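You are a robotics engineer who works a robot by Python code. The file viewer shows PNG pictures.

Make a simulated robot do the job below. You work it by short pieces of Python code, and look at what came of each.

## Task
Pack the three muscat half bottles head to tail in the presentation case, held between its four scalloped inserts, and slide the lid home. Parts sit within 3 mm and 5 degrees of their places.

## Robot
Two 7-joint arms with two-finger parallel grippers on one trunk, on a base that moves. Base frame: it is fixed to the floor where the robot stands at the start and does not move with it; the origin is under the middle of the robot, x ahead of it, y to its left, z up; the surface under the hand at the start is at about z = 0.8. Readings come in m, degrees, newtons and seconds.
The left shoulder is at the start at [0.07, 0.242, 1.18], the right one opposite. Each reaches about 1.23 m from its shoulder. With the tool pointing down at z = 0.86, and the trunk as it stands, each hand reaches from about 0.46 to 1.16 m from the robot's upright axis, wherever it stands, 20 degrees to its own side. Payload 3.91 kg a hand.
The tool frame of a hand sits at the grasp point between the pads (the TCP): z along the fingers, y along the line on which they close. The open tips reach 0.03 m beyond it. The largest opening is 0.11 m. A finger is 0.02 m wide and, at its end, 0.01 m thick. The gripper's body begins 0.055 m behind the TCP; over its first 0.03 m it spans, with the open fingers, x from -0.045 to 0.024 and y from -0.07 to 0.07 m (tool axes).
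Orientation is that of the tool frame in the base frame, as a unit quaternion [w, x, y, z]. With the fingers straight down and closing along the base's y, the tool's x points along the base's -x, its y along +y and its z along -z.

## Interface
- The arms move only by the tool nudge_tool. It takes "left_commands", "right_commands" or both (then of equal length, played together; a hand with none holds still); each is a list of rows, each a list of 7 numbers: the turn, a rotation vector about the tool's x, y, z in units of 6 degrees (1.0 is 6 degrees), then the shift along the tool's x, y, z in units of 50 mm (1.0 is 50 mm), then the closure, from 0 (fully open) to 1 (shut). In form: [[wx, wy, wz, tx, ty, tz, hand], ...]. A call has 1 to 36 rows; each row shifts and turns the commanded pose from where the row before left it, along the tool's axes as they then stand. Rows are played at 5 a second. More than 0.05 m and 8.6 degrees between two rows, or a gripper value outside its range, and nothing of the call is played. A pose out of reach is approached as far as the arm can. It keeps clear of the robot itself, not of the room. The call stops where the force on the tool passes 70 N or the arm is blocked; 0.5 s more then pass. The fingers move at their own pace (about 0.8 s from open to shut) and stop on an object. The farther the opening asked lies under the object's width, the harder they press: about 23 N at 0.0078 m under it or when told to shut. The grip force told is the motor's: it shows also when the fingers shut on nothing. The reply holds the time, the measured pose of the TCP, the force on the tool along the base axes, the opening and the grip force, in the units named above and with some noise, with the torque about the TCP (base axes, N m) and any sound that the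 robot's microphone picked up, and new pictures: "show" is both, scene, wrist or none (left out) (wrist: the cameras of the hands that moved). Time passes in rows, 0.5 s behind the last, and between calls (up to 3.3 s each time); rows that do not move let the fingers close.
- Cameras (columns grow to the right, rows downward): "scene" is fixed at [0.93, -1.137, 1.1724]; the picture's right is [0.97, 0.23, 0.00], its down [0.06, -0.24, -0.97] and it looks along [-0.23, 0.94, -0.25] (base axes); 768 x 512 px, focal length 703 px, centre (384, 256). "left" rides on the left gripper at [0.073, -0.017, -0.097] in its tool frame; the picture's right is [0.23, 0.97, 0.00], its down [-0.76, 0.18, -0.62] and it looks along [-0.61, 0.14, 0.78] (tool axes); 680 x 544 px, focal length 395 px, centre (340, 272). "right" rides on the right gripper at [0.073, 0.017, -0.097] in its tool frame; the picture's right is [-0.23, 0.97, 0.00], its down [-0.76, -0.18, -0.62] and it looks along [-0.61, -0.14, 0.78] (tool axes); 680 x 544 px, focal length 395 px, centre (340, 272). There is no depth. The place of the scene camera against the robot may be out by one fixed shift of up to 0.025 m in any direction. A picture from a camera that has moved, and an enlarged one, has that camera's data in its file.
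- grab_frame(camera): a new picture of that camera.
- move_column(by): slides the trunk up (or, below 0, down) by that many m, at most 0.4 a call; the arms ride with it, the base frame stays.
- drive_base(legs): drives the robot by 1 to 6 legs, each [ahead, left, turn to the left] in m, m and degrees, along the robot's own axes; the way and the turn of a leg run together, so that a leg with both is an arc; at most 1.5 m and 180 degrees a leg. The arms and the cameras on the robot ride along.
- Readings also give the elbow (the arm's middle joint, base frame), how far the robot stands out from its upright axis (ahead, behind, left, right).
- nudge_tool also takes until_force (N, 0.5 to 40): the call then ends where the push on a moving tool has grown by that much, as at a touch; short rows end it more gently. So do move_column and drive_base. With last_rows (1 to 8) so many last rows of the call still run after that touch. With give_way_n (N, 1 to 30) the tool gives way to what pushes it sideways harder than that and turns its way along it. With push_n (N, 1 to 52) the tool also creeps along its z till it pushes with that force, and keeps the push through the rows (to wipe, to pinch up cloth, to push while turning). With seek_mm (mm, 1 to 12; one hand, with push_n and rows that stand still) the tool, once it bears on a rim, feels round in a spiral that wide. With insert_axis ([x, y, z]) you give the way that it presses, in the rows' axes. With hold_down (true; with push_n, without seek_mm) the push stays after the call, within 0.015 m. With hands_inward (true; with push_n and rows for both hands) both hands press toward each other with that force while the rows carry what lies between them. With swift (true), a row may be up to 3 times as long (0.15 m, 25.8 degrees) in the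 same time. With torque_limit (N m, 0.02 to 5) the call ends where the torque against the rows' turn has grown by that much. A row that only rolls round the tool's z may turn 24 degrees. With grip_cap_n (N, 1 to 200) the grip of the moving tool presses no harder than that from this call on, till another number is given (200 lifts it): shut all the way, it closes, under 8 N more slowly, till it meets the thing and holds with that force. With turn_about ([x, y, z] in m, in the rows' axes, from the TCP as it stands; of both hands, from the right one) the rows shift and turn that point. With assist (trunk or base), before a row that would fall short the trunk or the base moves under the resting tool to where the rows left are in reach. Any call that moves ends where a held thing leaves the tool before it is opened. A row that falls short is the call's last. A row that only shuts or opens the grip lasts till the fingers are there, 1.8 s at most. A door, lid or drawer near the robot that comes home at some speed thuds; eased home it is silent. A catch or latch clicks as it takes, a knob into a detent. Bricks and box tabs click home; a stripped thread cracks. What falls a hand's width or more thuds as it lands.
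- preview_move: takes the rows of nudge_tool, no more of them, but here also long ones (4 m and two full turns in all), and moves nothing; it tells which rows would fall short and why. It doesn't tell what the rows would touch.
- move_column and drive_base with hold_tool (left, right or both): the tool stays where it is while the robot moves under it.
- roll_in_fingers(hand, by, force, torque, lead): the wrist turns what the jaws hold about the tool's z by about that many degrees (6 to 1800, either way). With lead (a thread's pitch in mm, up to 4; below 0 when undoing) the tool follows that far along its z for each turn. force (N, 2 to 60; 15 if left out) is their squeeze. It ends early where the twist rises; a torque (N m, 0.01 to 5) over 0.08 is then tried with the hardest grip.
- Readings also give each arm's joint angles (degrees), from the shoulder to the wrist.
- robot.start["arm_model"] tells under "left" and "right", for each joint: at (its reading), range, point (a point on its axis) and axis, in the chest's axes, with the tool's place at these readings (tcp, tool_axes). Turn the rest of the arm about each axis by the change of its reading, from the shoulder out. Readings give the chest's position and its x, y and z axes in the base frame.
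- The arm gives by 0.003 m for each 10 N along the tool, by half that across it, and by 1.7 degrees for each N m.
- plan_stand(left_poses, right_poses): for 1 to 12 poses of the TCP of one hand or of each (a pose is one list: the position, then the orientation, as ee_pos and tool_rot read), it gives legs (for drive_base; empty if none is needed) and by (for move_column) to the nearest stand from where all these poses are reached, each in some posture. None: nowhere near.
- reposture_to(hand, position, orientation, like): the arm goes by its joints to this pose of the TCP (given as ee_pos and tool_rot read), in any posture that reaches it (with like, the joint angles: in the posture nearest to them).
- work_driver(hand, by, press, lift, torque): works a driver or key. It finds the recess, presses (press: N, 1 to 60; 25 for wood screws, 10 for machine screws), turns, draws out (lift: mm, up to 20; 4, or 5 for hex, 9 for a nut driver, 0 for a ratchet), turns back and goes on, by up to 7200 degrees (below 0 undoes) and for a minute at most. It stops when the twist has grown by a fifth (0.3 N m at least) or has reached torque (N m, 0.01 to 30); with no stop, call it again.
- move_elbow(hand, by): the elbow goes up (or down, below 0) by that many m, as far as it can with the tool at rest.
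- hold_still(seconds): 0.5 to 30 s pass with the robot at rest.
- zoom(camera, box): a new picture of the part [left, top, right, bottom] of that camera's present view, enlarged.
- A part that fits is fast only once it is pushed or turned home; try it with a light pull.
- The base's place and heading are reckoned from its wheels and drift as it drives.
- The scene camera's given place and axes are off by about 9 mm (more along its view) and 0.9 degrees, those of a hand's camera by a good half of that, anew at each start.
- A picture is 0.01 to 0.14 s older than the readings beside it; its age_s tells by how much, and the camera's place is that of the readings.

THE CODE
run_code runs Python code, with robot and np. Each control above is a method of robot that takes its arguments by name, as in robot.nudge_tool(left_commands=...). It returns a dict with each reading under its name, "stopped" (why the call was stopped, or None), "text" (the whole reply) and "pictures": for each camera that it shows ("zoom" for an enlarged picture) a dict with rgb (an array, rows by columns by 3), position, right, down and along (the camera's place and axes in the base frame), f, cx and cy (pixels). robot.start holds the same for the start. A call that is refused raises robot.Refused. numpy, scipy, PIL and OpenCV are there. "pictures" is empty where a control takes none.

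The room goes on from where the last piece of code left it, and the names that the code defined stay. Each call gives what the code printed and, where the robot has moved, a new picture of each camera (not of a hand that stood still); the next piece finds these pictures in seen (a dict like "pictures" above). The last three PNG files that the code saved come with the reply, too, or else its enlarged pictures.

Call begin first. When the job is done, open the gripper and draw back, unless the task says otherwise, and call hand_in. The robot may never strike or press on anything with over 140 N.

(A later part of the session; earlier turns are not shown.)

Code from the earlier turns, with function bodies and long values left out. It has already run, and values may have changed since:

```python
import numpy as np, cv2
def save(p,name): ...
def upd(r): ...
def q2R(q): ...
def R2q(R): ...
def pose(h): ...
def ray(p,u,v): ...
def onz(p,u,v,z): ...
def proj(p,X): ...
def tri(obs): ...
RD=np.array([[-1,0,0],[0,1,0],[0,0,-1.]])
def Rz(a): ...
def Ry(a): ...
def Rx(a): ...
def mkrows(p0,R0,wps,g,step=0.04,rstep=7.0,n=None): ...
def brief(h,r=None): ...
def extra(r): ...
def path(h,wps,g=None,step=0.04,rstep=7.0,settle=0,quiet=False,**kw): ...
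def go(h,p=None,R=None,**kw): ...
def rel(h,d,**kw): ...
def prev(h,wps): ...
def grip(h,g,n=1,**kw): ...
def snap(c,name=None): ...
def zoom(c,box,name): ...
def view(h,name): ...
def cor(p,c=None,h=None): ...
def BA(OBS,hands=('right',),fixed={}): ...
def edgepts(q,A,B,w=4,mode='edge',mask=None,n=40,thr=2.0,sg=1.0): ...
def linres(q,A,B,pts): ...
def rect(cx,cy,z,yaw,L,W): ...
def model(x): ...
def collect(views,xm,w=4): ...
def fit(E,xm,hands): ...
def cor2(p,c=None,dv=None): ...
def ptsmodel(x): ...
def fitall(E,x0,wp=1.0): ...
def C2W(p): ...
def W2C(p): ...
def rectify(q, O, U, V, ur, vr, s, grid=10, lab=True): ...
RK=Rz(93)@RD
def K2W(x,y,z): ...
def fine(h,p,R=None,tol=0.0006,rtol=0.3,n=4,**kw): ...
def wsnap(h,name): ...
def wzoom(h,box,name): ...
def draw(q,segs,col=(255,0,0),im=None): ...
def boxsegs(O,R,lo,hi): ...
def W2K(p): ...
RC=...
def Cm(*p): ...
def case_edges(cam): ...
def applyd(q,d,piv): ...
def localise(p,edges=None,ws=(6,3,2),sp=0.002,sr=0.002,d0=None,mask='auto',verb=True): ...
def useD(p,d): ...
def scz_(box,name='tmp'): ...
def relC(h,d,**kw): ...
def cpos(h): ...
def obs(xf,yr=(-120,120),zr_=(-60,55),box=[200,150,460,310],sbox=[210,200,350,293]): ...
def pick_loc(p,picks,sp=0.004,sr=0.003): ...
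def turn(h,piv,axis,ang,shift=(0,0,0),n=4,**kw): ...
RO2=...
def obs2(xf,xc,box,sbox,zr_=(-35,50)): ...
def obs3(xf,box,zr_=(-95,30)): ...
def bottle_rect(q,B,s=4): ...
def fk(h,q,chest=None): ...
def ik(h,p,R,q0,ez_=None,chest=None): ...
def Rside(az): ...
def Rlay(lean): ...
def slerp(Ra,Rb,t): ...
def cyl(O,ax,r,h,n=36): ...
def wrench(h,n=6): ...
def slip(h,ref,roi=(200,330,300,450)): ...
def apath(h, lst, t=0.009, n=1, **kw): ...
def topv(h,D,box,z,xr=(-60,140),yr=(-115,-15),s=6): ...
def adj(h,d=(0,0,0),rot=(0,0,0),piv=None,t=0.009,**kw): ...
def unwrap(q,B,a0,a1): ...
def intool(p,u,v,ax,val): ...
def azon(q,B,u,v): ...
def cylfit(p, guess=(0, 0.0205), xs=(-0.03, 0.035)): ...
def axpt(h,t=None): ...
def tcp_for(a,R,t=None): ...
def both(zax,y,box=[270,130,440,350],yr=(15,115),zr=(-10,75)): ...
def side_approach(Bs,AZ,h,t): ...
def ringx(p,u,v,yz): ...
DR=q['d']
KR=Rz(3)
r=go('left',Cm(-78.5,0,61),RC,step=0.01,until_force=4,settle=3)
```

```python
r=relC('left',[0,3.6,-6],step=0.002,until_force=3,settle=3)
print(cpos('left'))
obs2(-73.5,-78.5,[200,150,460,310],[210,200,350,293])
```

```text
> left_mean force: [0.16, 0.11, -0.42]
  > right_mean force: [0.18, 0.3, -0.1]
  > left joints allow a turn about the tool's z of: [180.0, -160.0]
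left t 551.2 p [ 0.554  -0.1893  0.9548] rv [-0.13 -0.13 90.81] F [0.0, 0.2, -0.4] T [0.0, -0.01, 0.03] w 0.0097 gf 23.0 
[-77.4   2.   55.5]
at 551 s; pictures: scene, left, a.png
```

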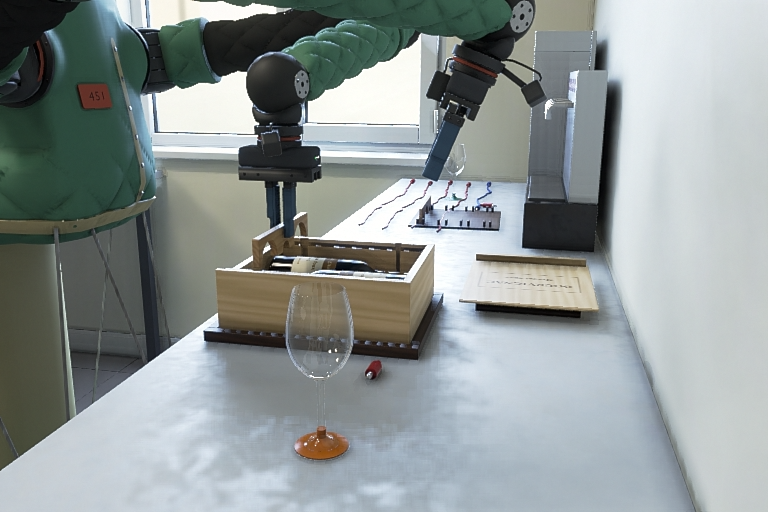

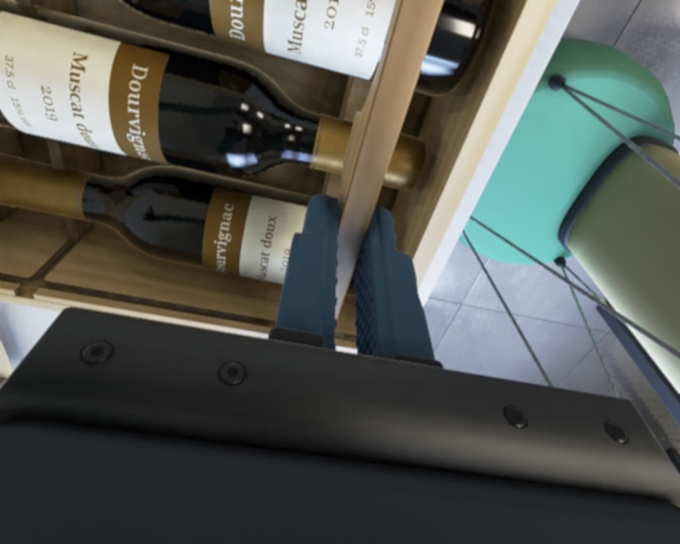

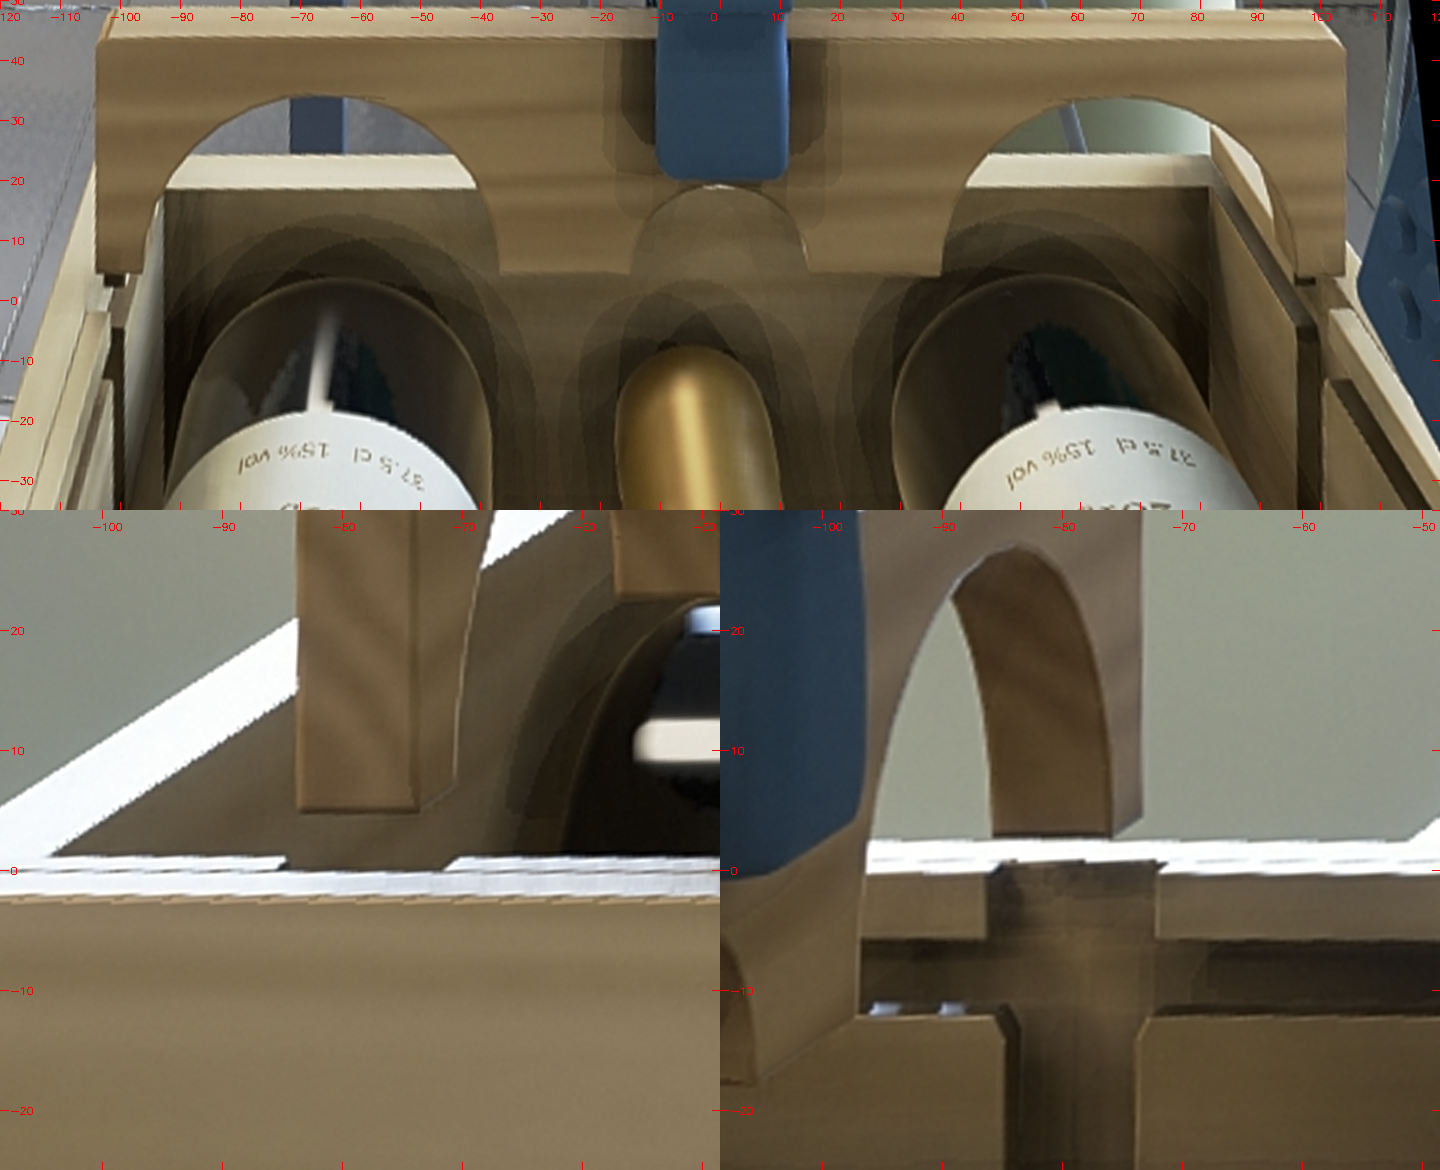

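```python
r=relC('left',[0,-0.1,-10],step=0.001,until_force=2,settle=3)
print(cpos('left'))
obs2(-73.5,-78.5,[200,150,460,310],[210,200,350,293])
```

```text
> left joints allow a turn about the tool's z of: [180.0, -160.0]
  > stopped in row 7 (left hand): the force on the tool changed by as much as was asked; the commanded pose now lies on the row's line, as far along as the tool got
left t 553.2 p [ 0.5536 -0.1893  0.95  ] rv [-0.26  0.   90.81] F [1.2, -3.0, 0.2] T [-0.1, 0.01, -0.04] w 0.0097 gf 23.7 STOP:stopped in row 7 (left hand): the force on the tool changed by as much as was asked; the commanded pose now lies on the row's line, as far along as the tool got
[-77.8   2.   50.7]
at 553 s; pictures: scene, left, a.png
```

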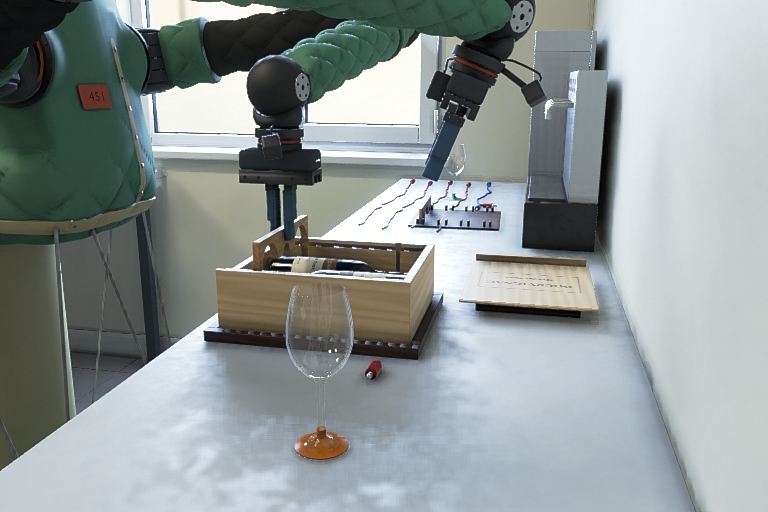

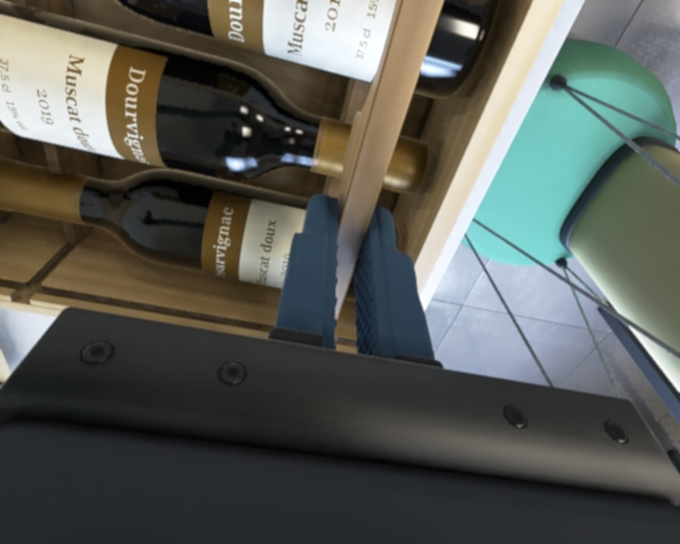

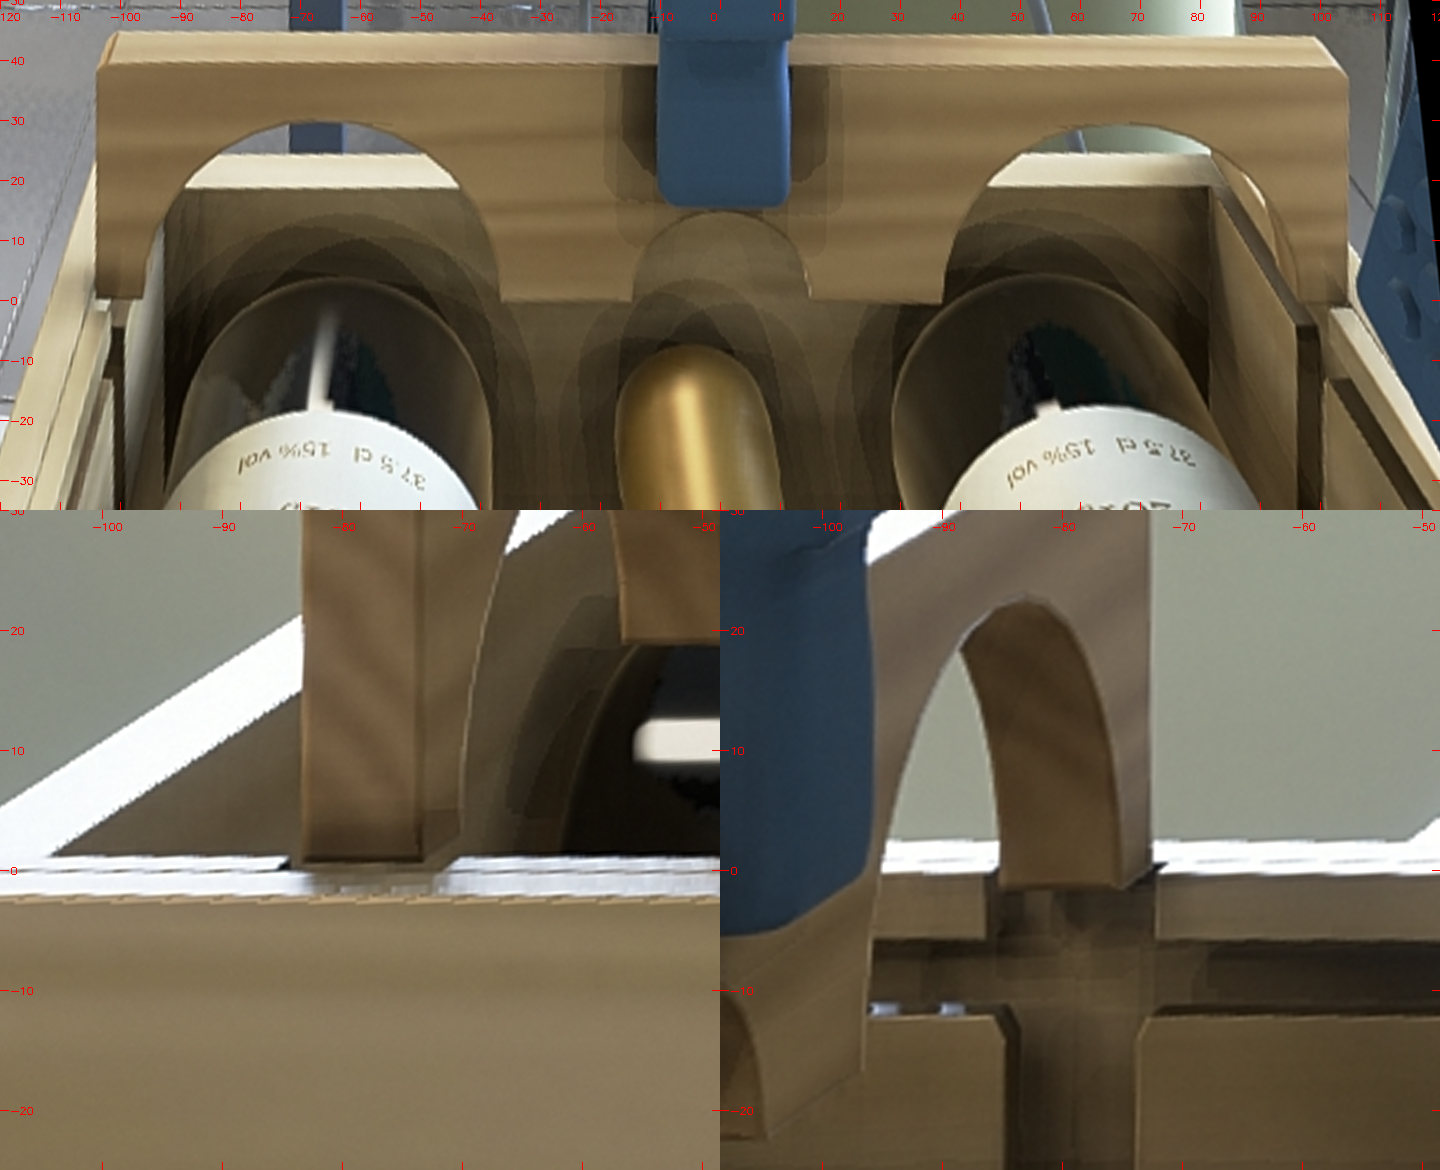

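```python
F,T=wrench('left',4);print(F,T)
za=useD(wzoom('right',[205,240,265,288],'t1'),DR); zb=useD(wzoom('right',[390,220,450,268],'t2'),DR)
save(np.hstack([za['rgb'],zb['rgb']]),'a.png')
```

```text
Ftool [ 2.53 -0.42 -0.47] Ttool [0.029 0.068 0.027]
[ 0.45  -2.525  0.475] [-0.0675 -0.03   -0.0275]
at 555 s; pictures: scene, a.png
```

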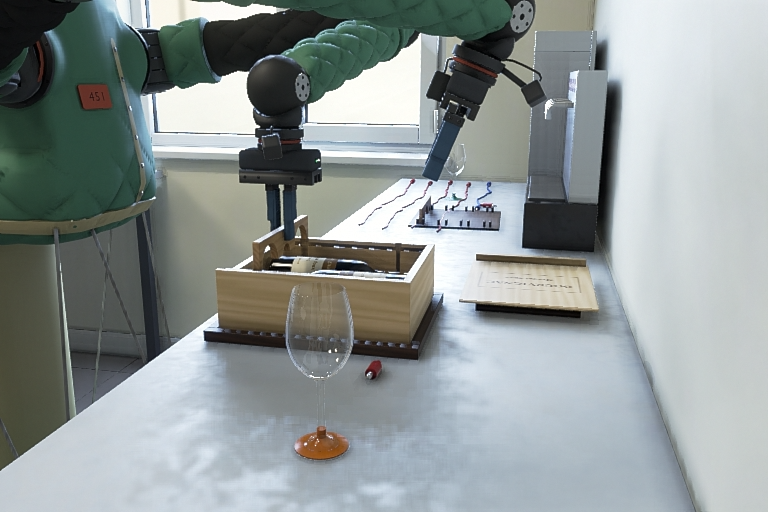

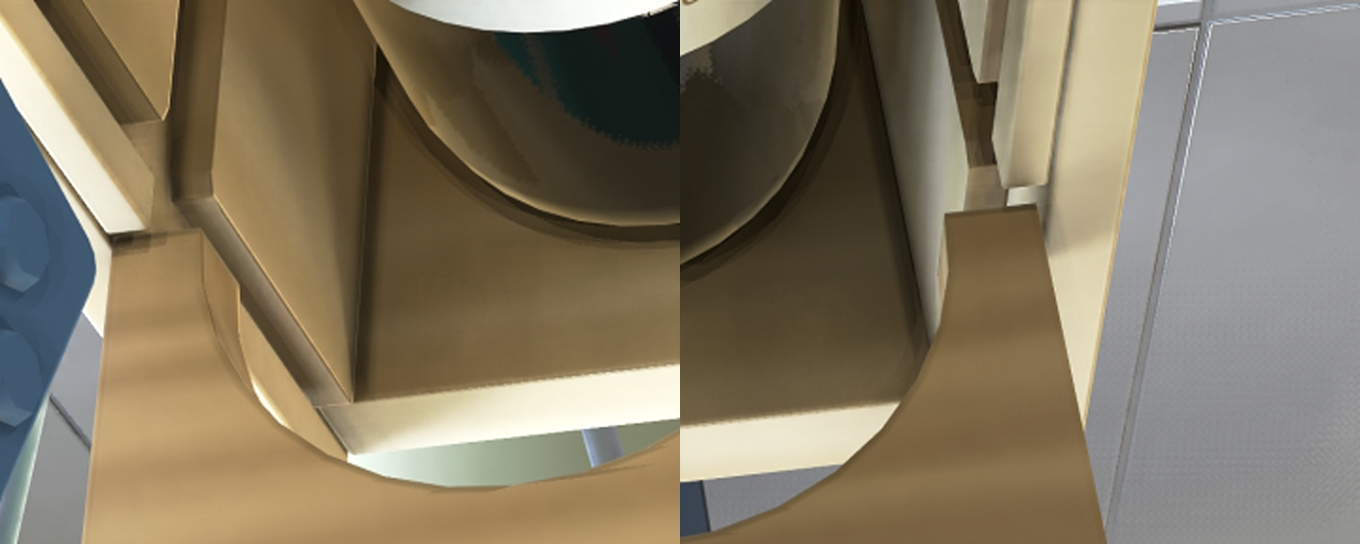

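```python
r=relC('left',[-0.3,-0.4,-0.3],settle=2)
r=relC('left',[0,0,-7],step=0.001,until_force=3,settle=3)
print(cpos('left'))
obs2(-73.5,-78.5,[200,150,460,310],[210,200,350,293])
```

```text
> left_mean force: [-0.04, -1.03, 0.03]
  > right_mean force: [-0.61, 0.1, -0.16]
  > left joints allow a turn about the tool's z of: [180.0, -160.0]
left t 555.9 p [ 0.5543 -0.1885  0.9506] rv [-0.13  0.   90.81] F [0.1, 0.2, 0.5] T [0.03, -0.03, -0.03] w 0.0097 gf 23.3 
  > left_mean force: [-0.32, -0.08, -0.36]
  > right_mean force: [-0.1, 0.09, 0.34]
  > left joints allow a turn about the tool's z of: [180.0, -160.0]
left t 558.1 p [ 0.5538 -0.1889  0.944 ] rv [-0.25 -0.13 90.73] F [0.1, 0.2, -0.4] T [-0.01, 0.0, 0.01] w 0.0097 gf 23.3 
[-77.6   2.4  44.7]
at 558 s; pictures: scene, left, a.png
```

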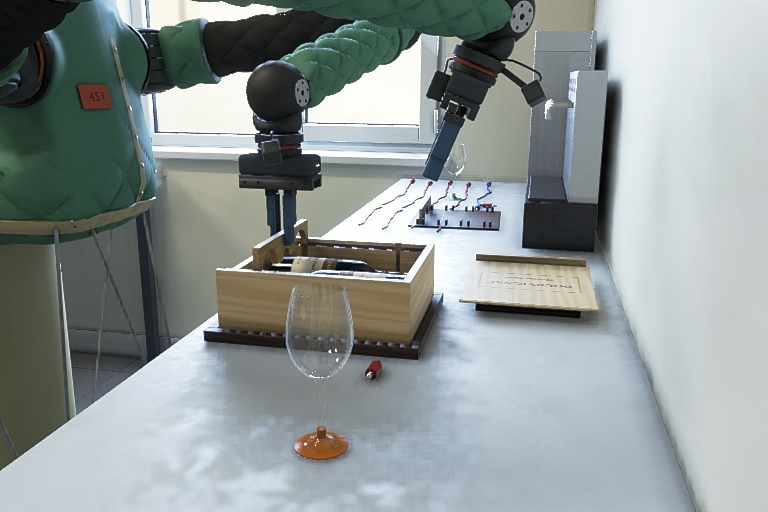

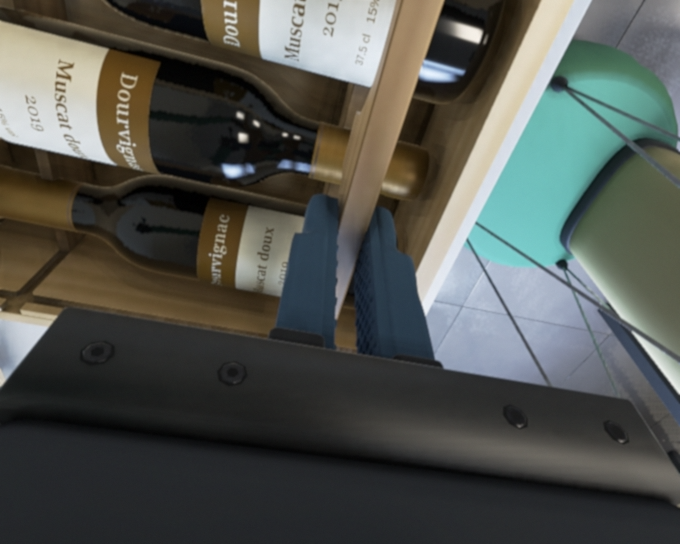

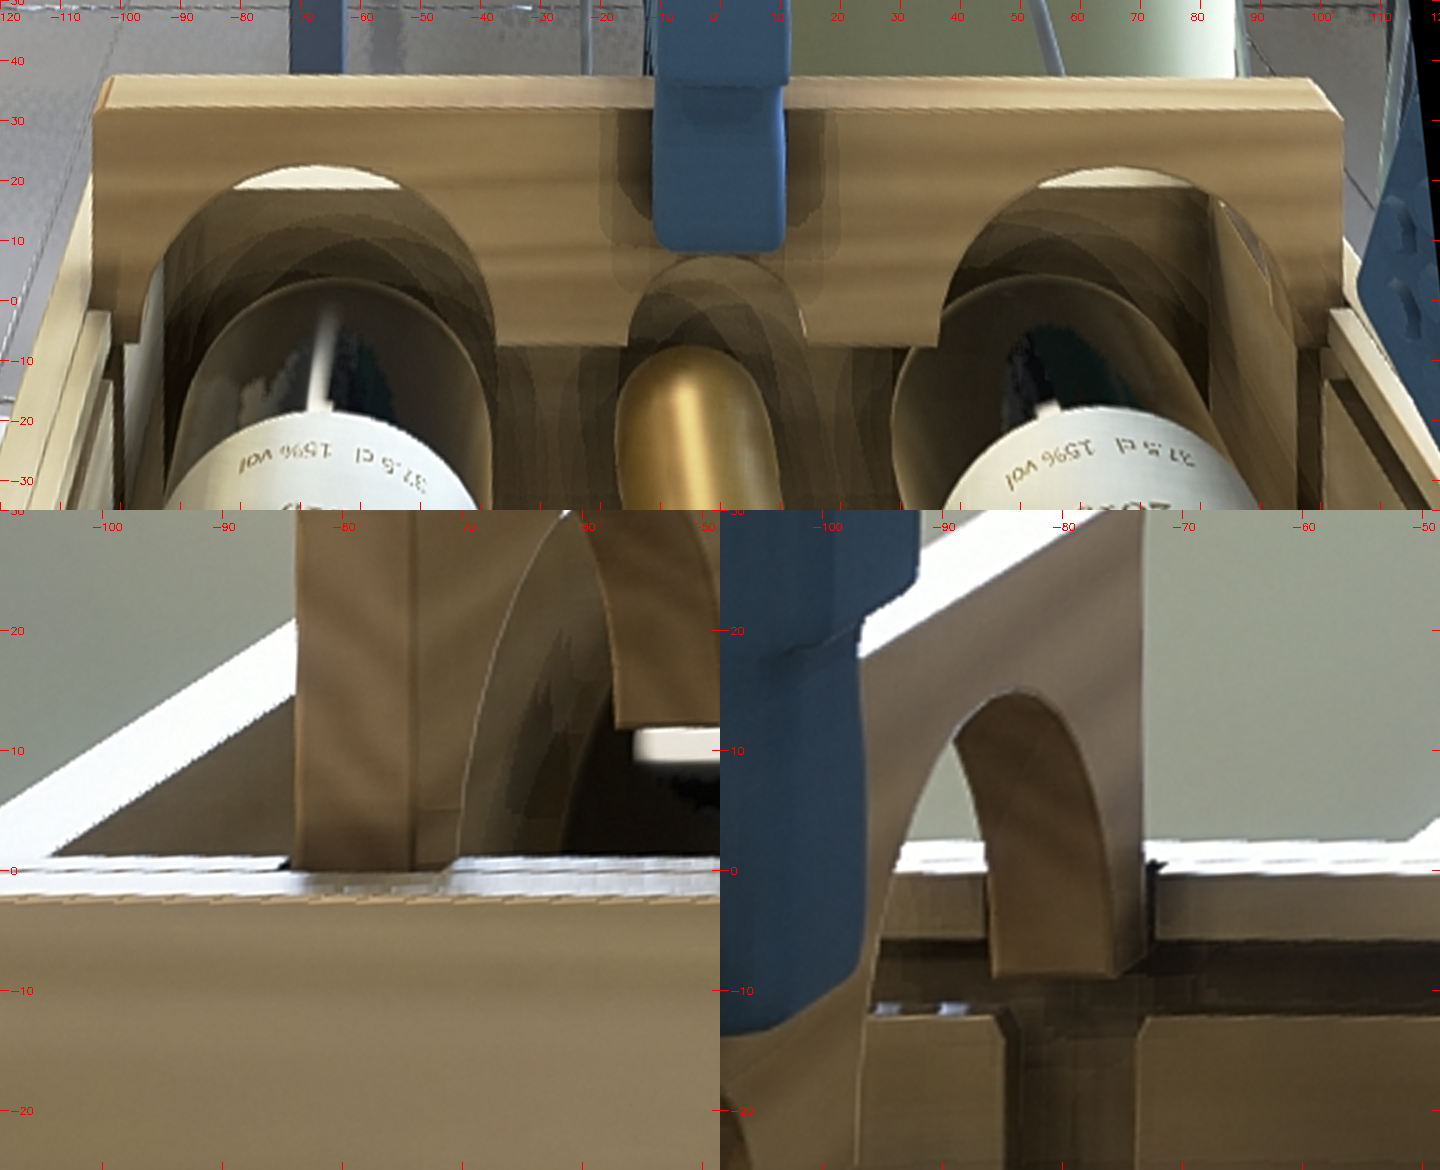

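```python
r=relC('left',[0,0.1,-12],step=0.0012,until_force=3.5,settle=2)
print(cpos('left'))
if not r['stopped']:
    r=relC('left',[0,0,-27],step=0.0015,until_force=4,settle=2)
    print(cpos('left'))
obs3(-73.5,[200,150,460,310])
```

```text
> left_mean force: [0.04, 0.14, -0.78]
  > right_mean force: [0.32, 0.04, 0.01]
  > left joints allow a turn about the tool's z of: [180.0, -160.0]
left t 560.9 p [ 0.5542 -0.1907  0.9303] rv [-0.13 -0.13 90.81] F [-0.3, -0.6, 0.6] T [0.02, 0.03, 0.01] w 0.0097 gf 23.3 
[-77.2   0.6  31. ]
  > left joints allow a turn about the tool's z of: [180.0, -160.0]
  > stopped in row 10 (left hand): the force on the tool changed by as much as was asked; the commanded pose now lies on the row's line, as far along as the tool got
left t 563.4 p [ 0.5549 -0.1894  0.9203] rv [ 0.   -0.13 90.81] F [-0.3, -0.1, 0.8] T [-0.03, -0.02, 0.0] w 0.0097 gf 23.1 STOP:stopped in row 10 (left hand): the force on the tool changed by as much as was asked; the commanded pose now lies on the row's line, as far along as the tool got
[-76.5   1.9  21. ]
at 563 s; pictures: scene, left, a.png
```

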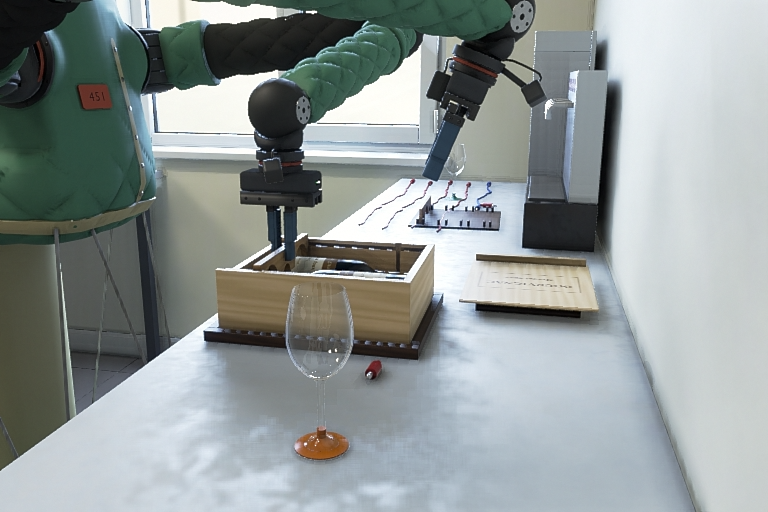

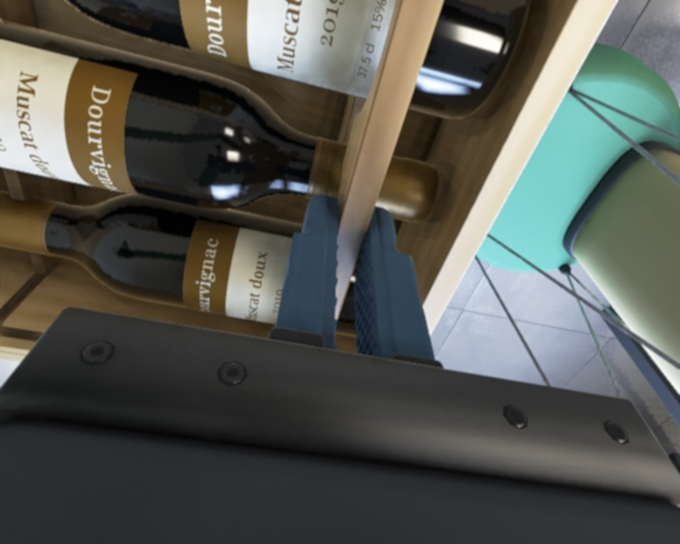

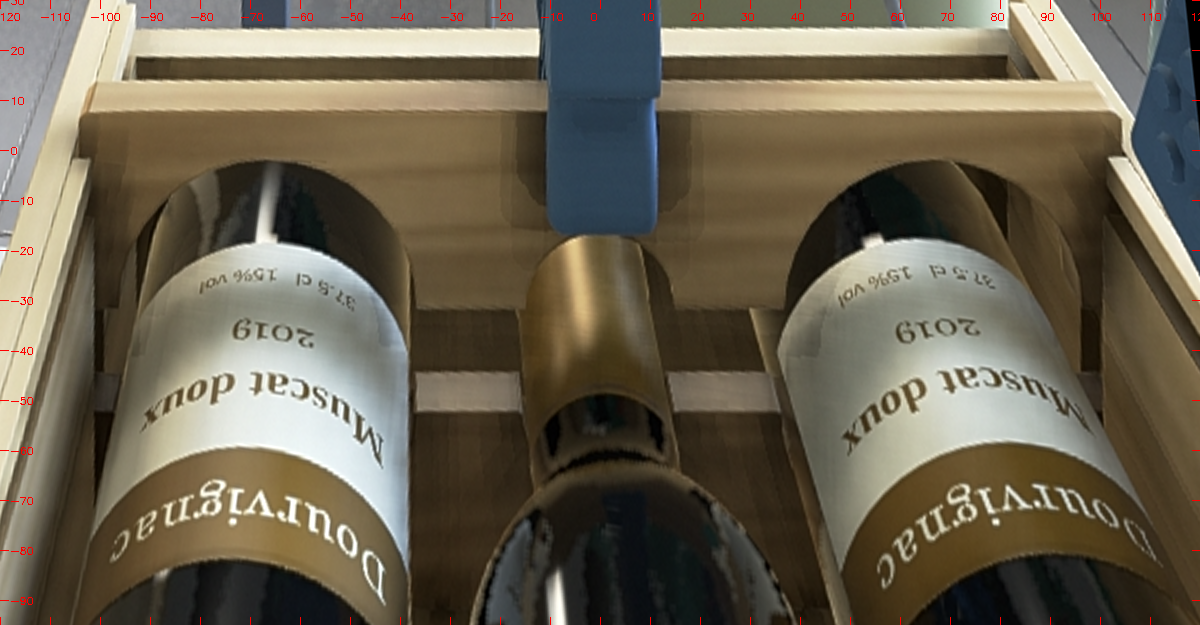

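```python
F,T=wrench('left',3);print(F,T)
r=relC('left',[-0.5,0,-15],step=0.0012,until_force=5,settle=2)
print(cpos('left'))
obs3(-73.5,[200,150,460,310])
```

```text
Ftool [ 0.24 -0.5   0.17] Ttool [ 0.023 -0.003 -0.   ]
[ 0.5    -0.2333 -0.1667] [ 0.0033 -0.0233  0.    ]
  > left_mean force: [-2.82, -0.04, 0.55]
  > right_mean force: [0.29, 0.31, -0.12]
  > left joints allow a turn about the tool's z of: [180.0, -160.0]
left t 568.1 p [ 0.5559 -0.1899  0.9034] rv [ 0.13  0.   90.81] F [-2.5, 0.0, 1.2] T [0.05, 0.05, -0.03] w 0.0097 gf 23.4 
[-75.5   1.4   4.1]
at 568 s; pictures: scene, left, a.png
```

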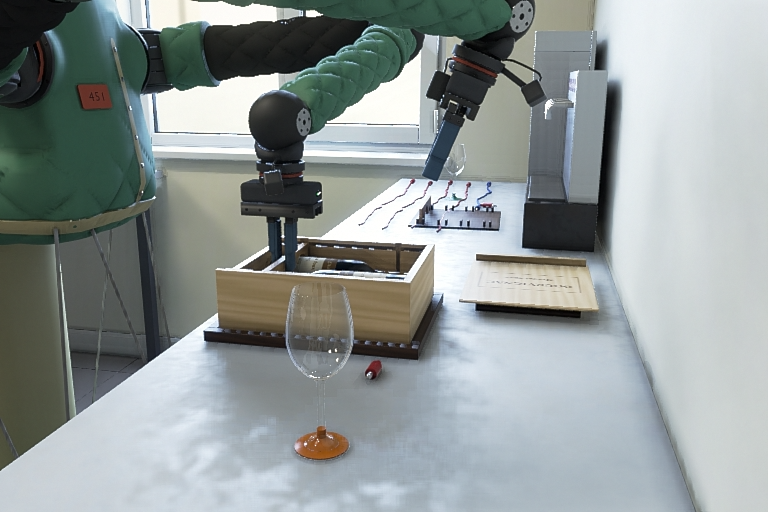

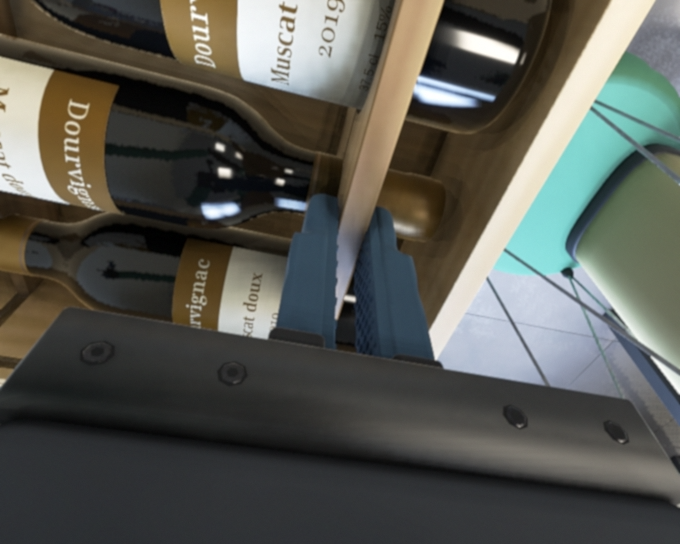

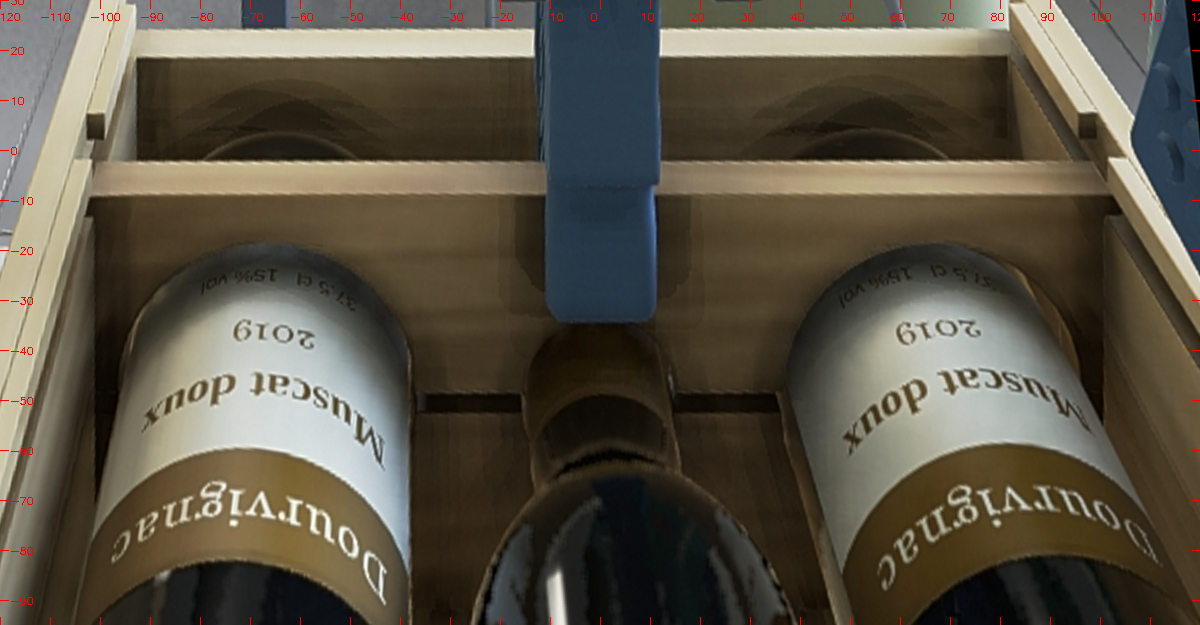

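```python
r=relC('left',[-0.5,0,-0.3],settle=2)
r=relC('left',[0,0,-6],step=0.0008,until_force=6,settle=2)
print(cpos('left'))
F,T=wrench('left',2);print(F,T)
obs3(-73.5,[200,150,460,310])
```

```text
> left_mean force: [-0.65, 0.38, 0.1]
  > right_mean force: [-0.66, 0.55, 0.05]
  > left joints allow a turn about the tool's z of: [180.0, -160.0]
left t 568.8 p [ 0.5541 -0.1903  0.9019] rv [ 0.13  0.   90.81] F [-0.2, 0.9, -1.1] T [-0.03, 0.02, 0.0] w 0.0097 gf 23.1 
  > left_mean force: [-0.01, 0.67, 4.21]
  > right_mean force: [-0.28, 0.41, -0.31]
  > left joints allow a turn about the tool's z of: [180.0, -160.0]
left t 571.0 p [ 0.5537 -0.1902  0.8992] rv [ 0.13 -0.13 90.81] F [-0.4, -1.0, 4.3] T [0.01, -0.02, 0.01] w 0.0097 gf 22.6 
[-77.7   1.1  -0.1]
Ftool [-1.06 -0.41 -4.  ] Ttool [ 0.035 -0.02  -0.03 ]
[0.4  1.05 4.  ] [ 0.02  -0.035  0.03 ]
at 572 s; pictures: scene, left, a.png
```

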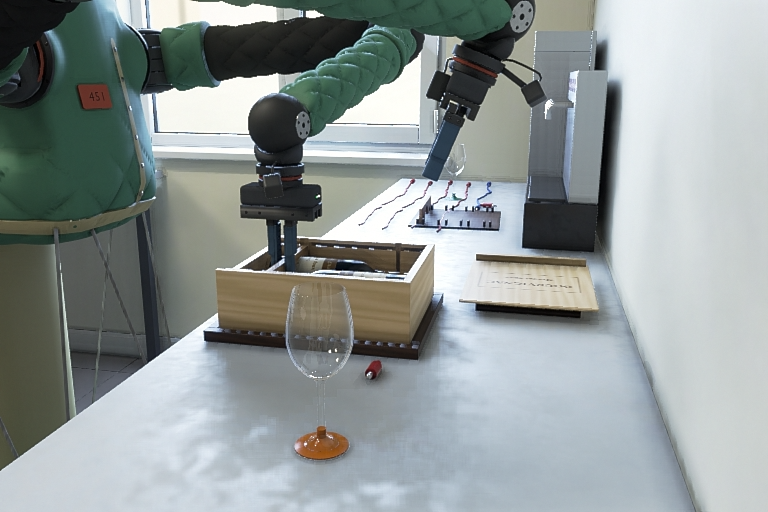

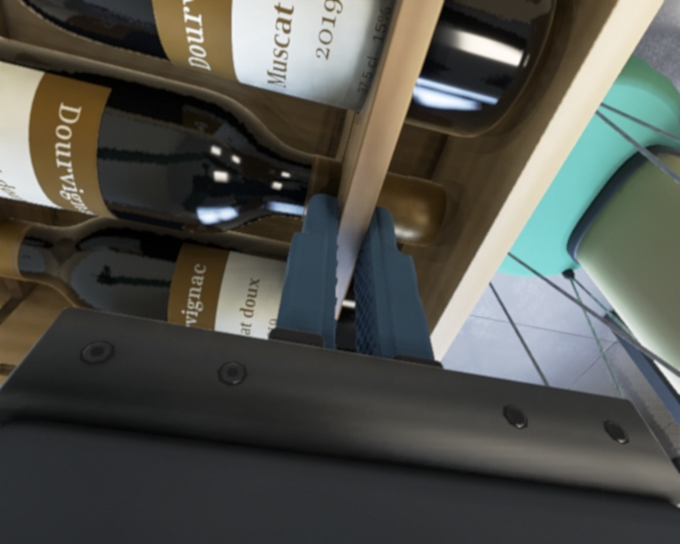

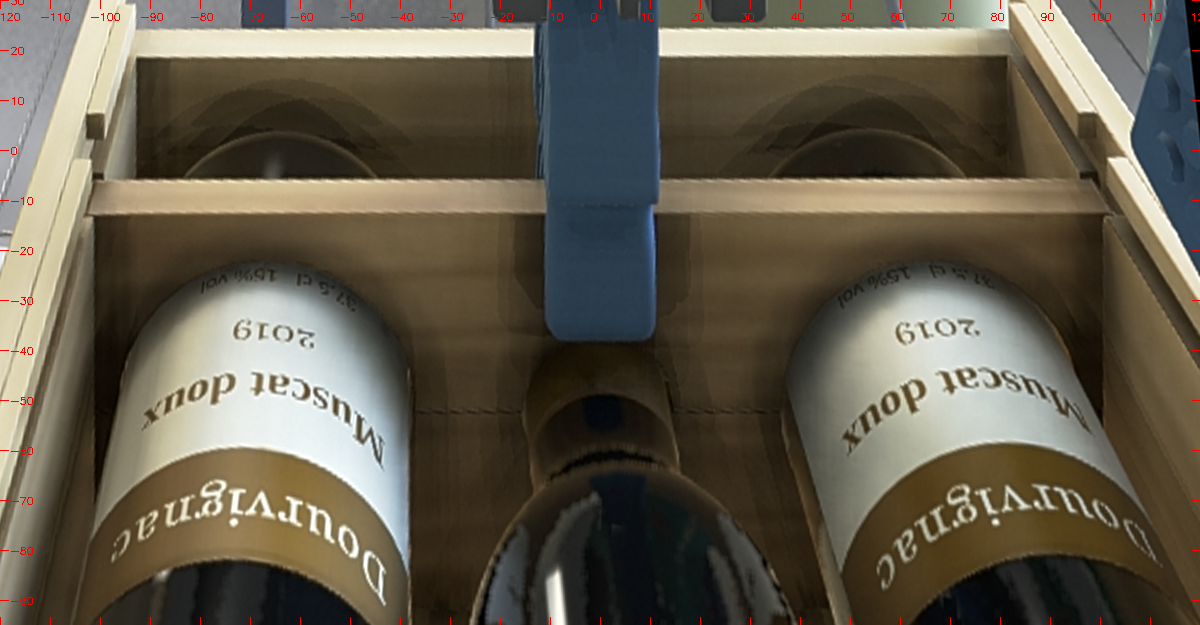

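```python
r=relC('left',[0,0,0.7],settle=1)
grip('left',0.8,n=4)
r=relC('left',[0,0,50],step=0.008,until_force=5)
obs3(-73.5,[200,150,460,310])
if not r['stopped']:
    r=go('left',Cm(-78.5,0,110),RC)
    r=path('left',[([0.60,0.25,1.01],RC),(K2W(-67,-1.6,170),RK),(K2W(-67,-1.6,100),RK)],g=0.75,step=0.035,settle=2)
    pl=view('left','rk_i1')
    q=cor(pl['big'])
    save(draw(q,boxsegs(K2W(-67,-1.7,0),KR,(-3,-103.6,0.5),(3,103.6,39.5))),'b.png')
```

```text
> left joints allow a turn about the tool's z of: [180.0, -160.0]
left t 572.5 p [ 0.5537 -0.1903  0.8992] rv [ 0.13 -0.13 90.81] F [0.4, 0.9, 3.9] T [0.05, -0.02, 0.0] w 0.0097 gf 23.0 
  > left_mean force: [0.3, 0.09, 0.5]
  > right_mean force: [0.02, 0.02, -0.11]
  > left joints allow a turn about the tool's z of: [180.0, -160.0]
left t 575.0 p [ 0.5536 -0.1905  0.8988] rv [ 0.13  0.   90.81] F [0.4, -0.5, 0.1] T [0.0, -0.05, -0.02] w 0.0229 gf 0.0 
  > left joints allow a turn about the tool's z of: [180.0, -160.0]
left t 577.3 p [ 0.5538 -0.1907  0.9472] rv [ 0.13 -0.13 90.81] F [0.7, 0.0, 0.1] T [-0.04, -0.02, -0.02] w 0.0229 gf 0.0 
  > left joints allow a turn about the tool's z of: [180.0, -190.0]
left t 578.7 p [ 0.5528 -0.1909  1.01  ] rv [ 0.13 -0.13 90.81] F [-0.2, 0.7, -0.1] T [-0.03, 0.0, 0.03] w 0.0229 gf 0.1 
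  > left_mean force: [0.24, -0.18, -0.01]
  > right_mean force: [0.22, 0.29, -0.02]
  > left joints allow a turn about the tool's z of: [100.0, -230.0]
left t 585.2 p [0.6291 0.6175 0.9029] rv [-0.26  0.26 93.24] F [-0.8, 0.1, 0.5] T [0.0, -0.01, -0.02] w 0.0277 gf 0.0
at 586 s; pictures: scene, left, a.png, b.png
```

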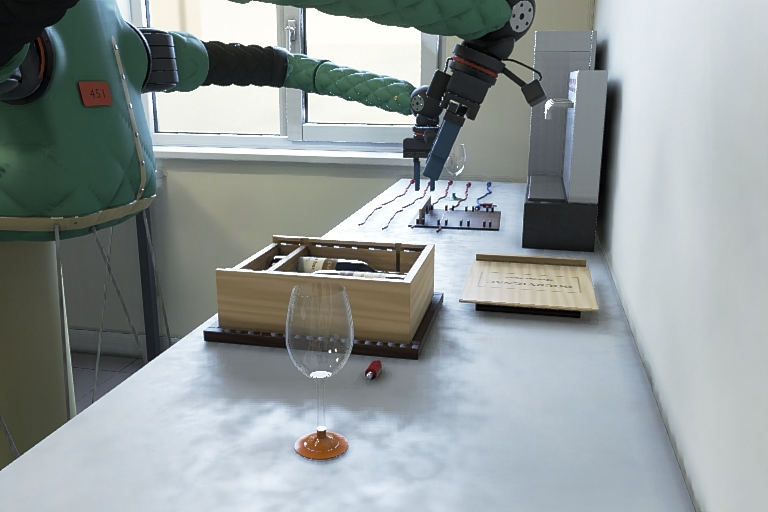

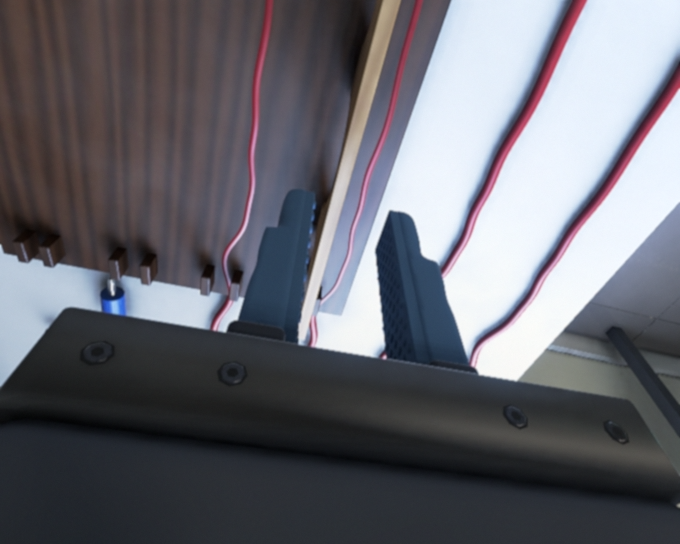

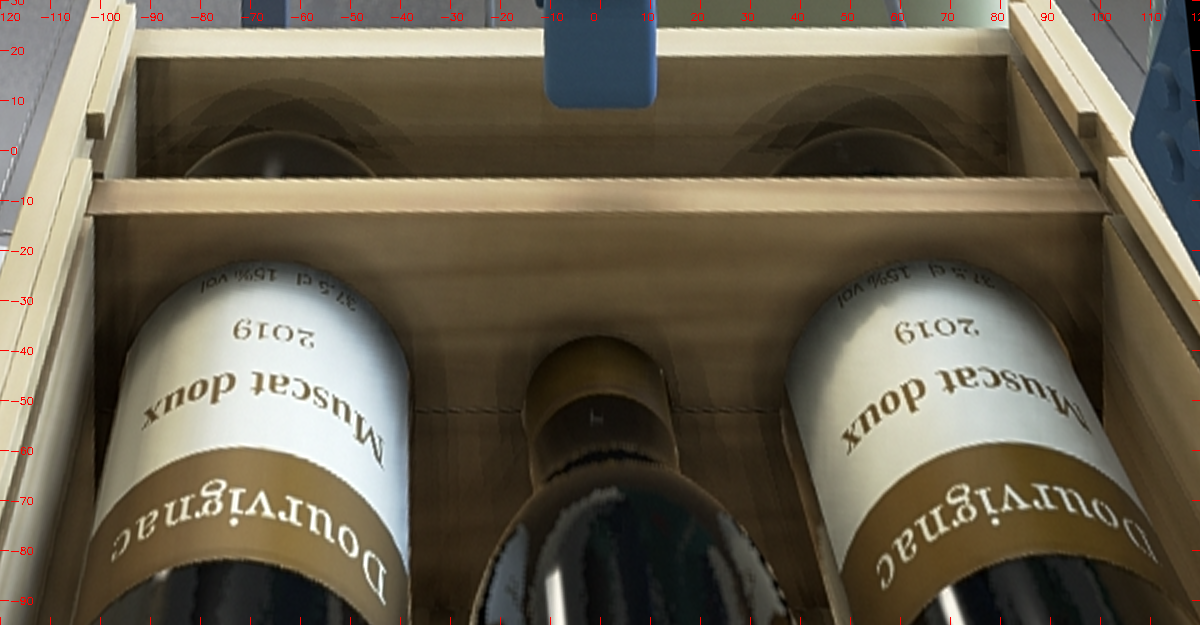

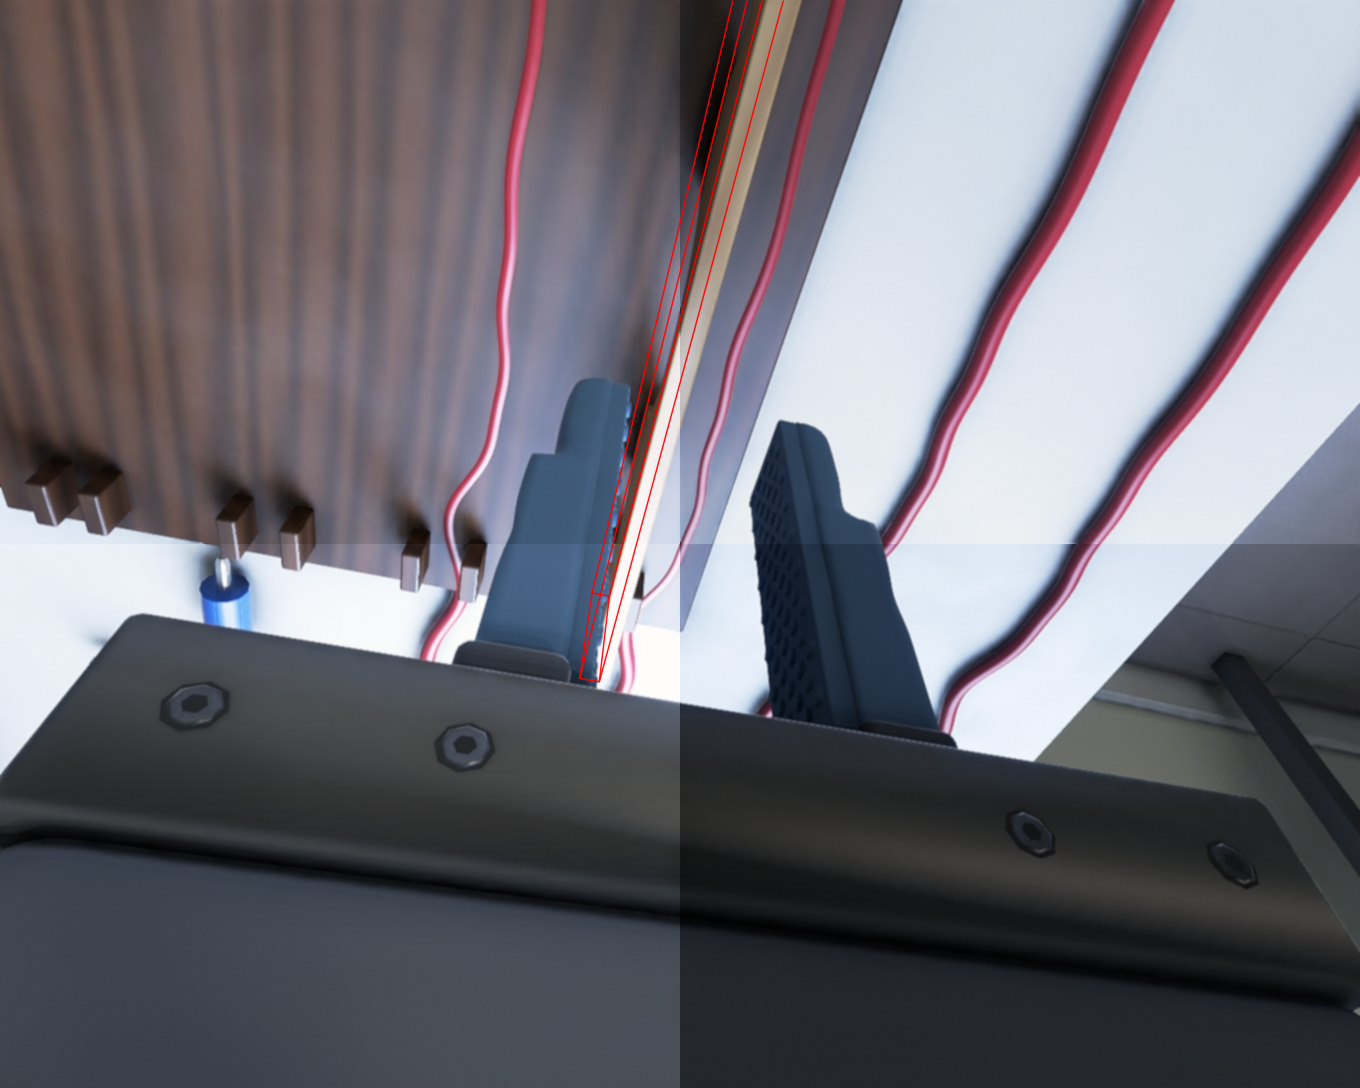

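```python
print(W2K(pose('left')[0]))
a=rectify(q,K2W(0,0,39.5),KR[:,0],KR[:,1],(-95,-45),(-40,115),7)
save(a,'a.png')
r=path('right',[([0.76,-0.28,1.16],Rz(-120)@RD),([0.62,-0.26,1.16],Rz(-50)@RD),([0.51,-0.21,1.08],RO2)],settle=3)
pr=view('right','obsF');save(pr['big'],'b.png')
```

```text
[-70.9284   1.3139  97.8   ]
  > left_mean force: [-0.47, -0.14, 0.24]
  > right_mean force: [-0.17, 0.39, 0.14]
  > right joints allow a turn about the tool's z of: [280.0, -60.0]
right t 592.0 p [ 0.512  -0.2086  1.0794] rv [ 0.57 -9.87  7.92] F [-0.8, -0.1, 0.0] T [-0.03, 0.01, 0.01] w 0.1104 gf 0.1
at 593 s; pictures: scene, right, a.png, b.png
```

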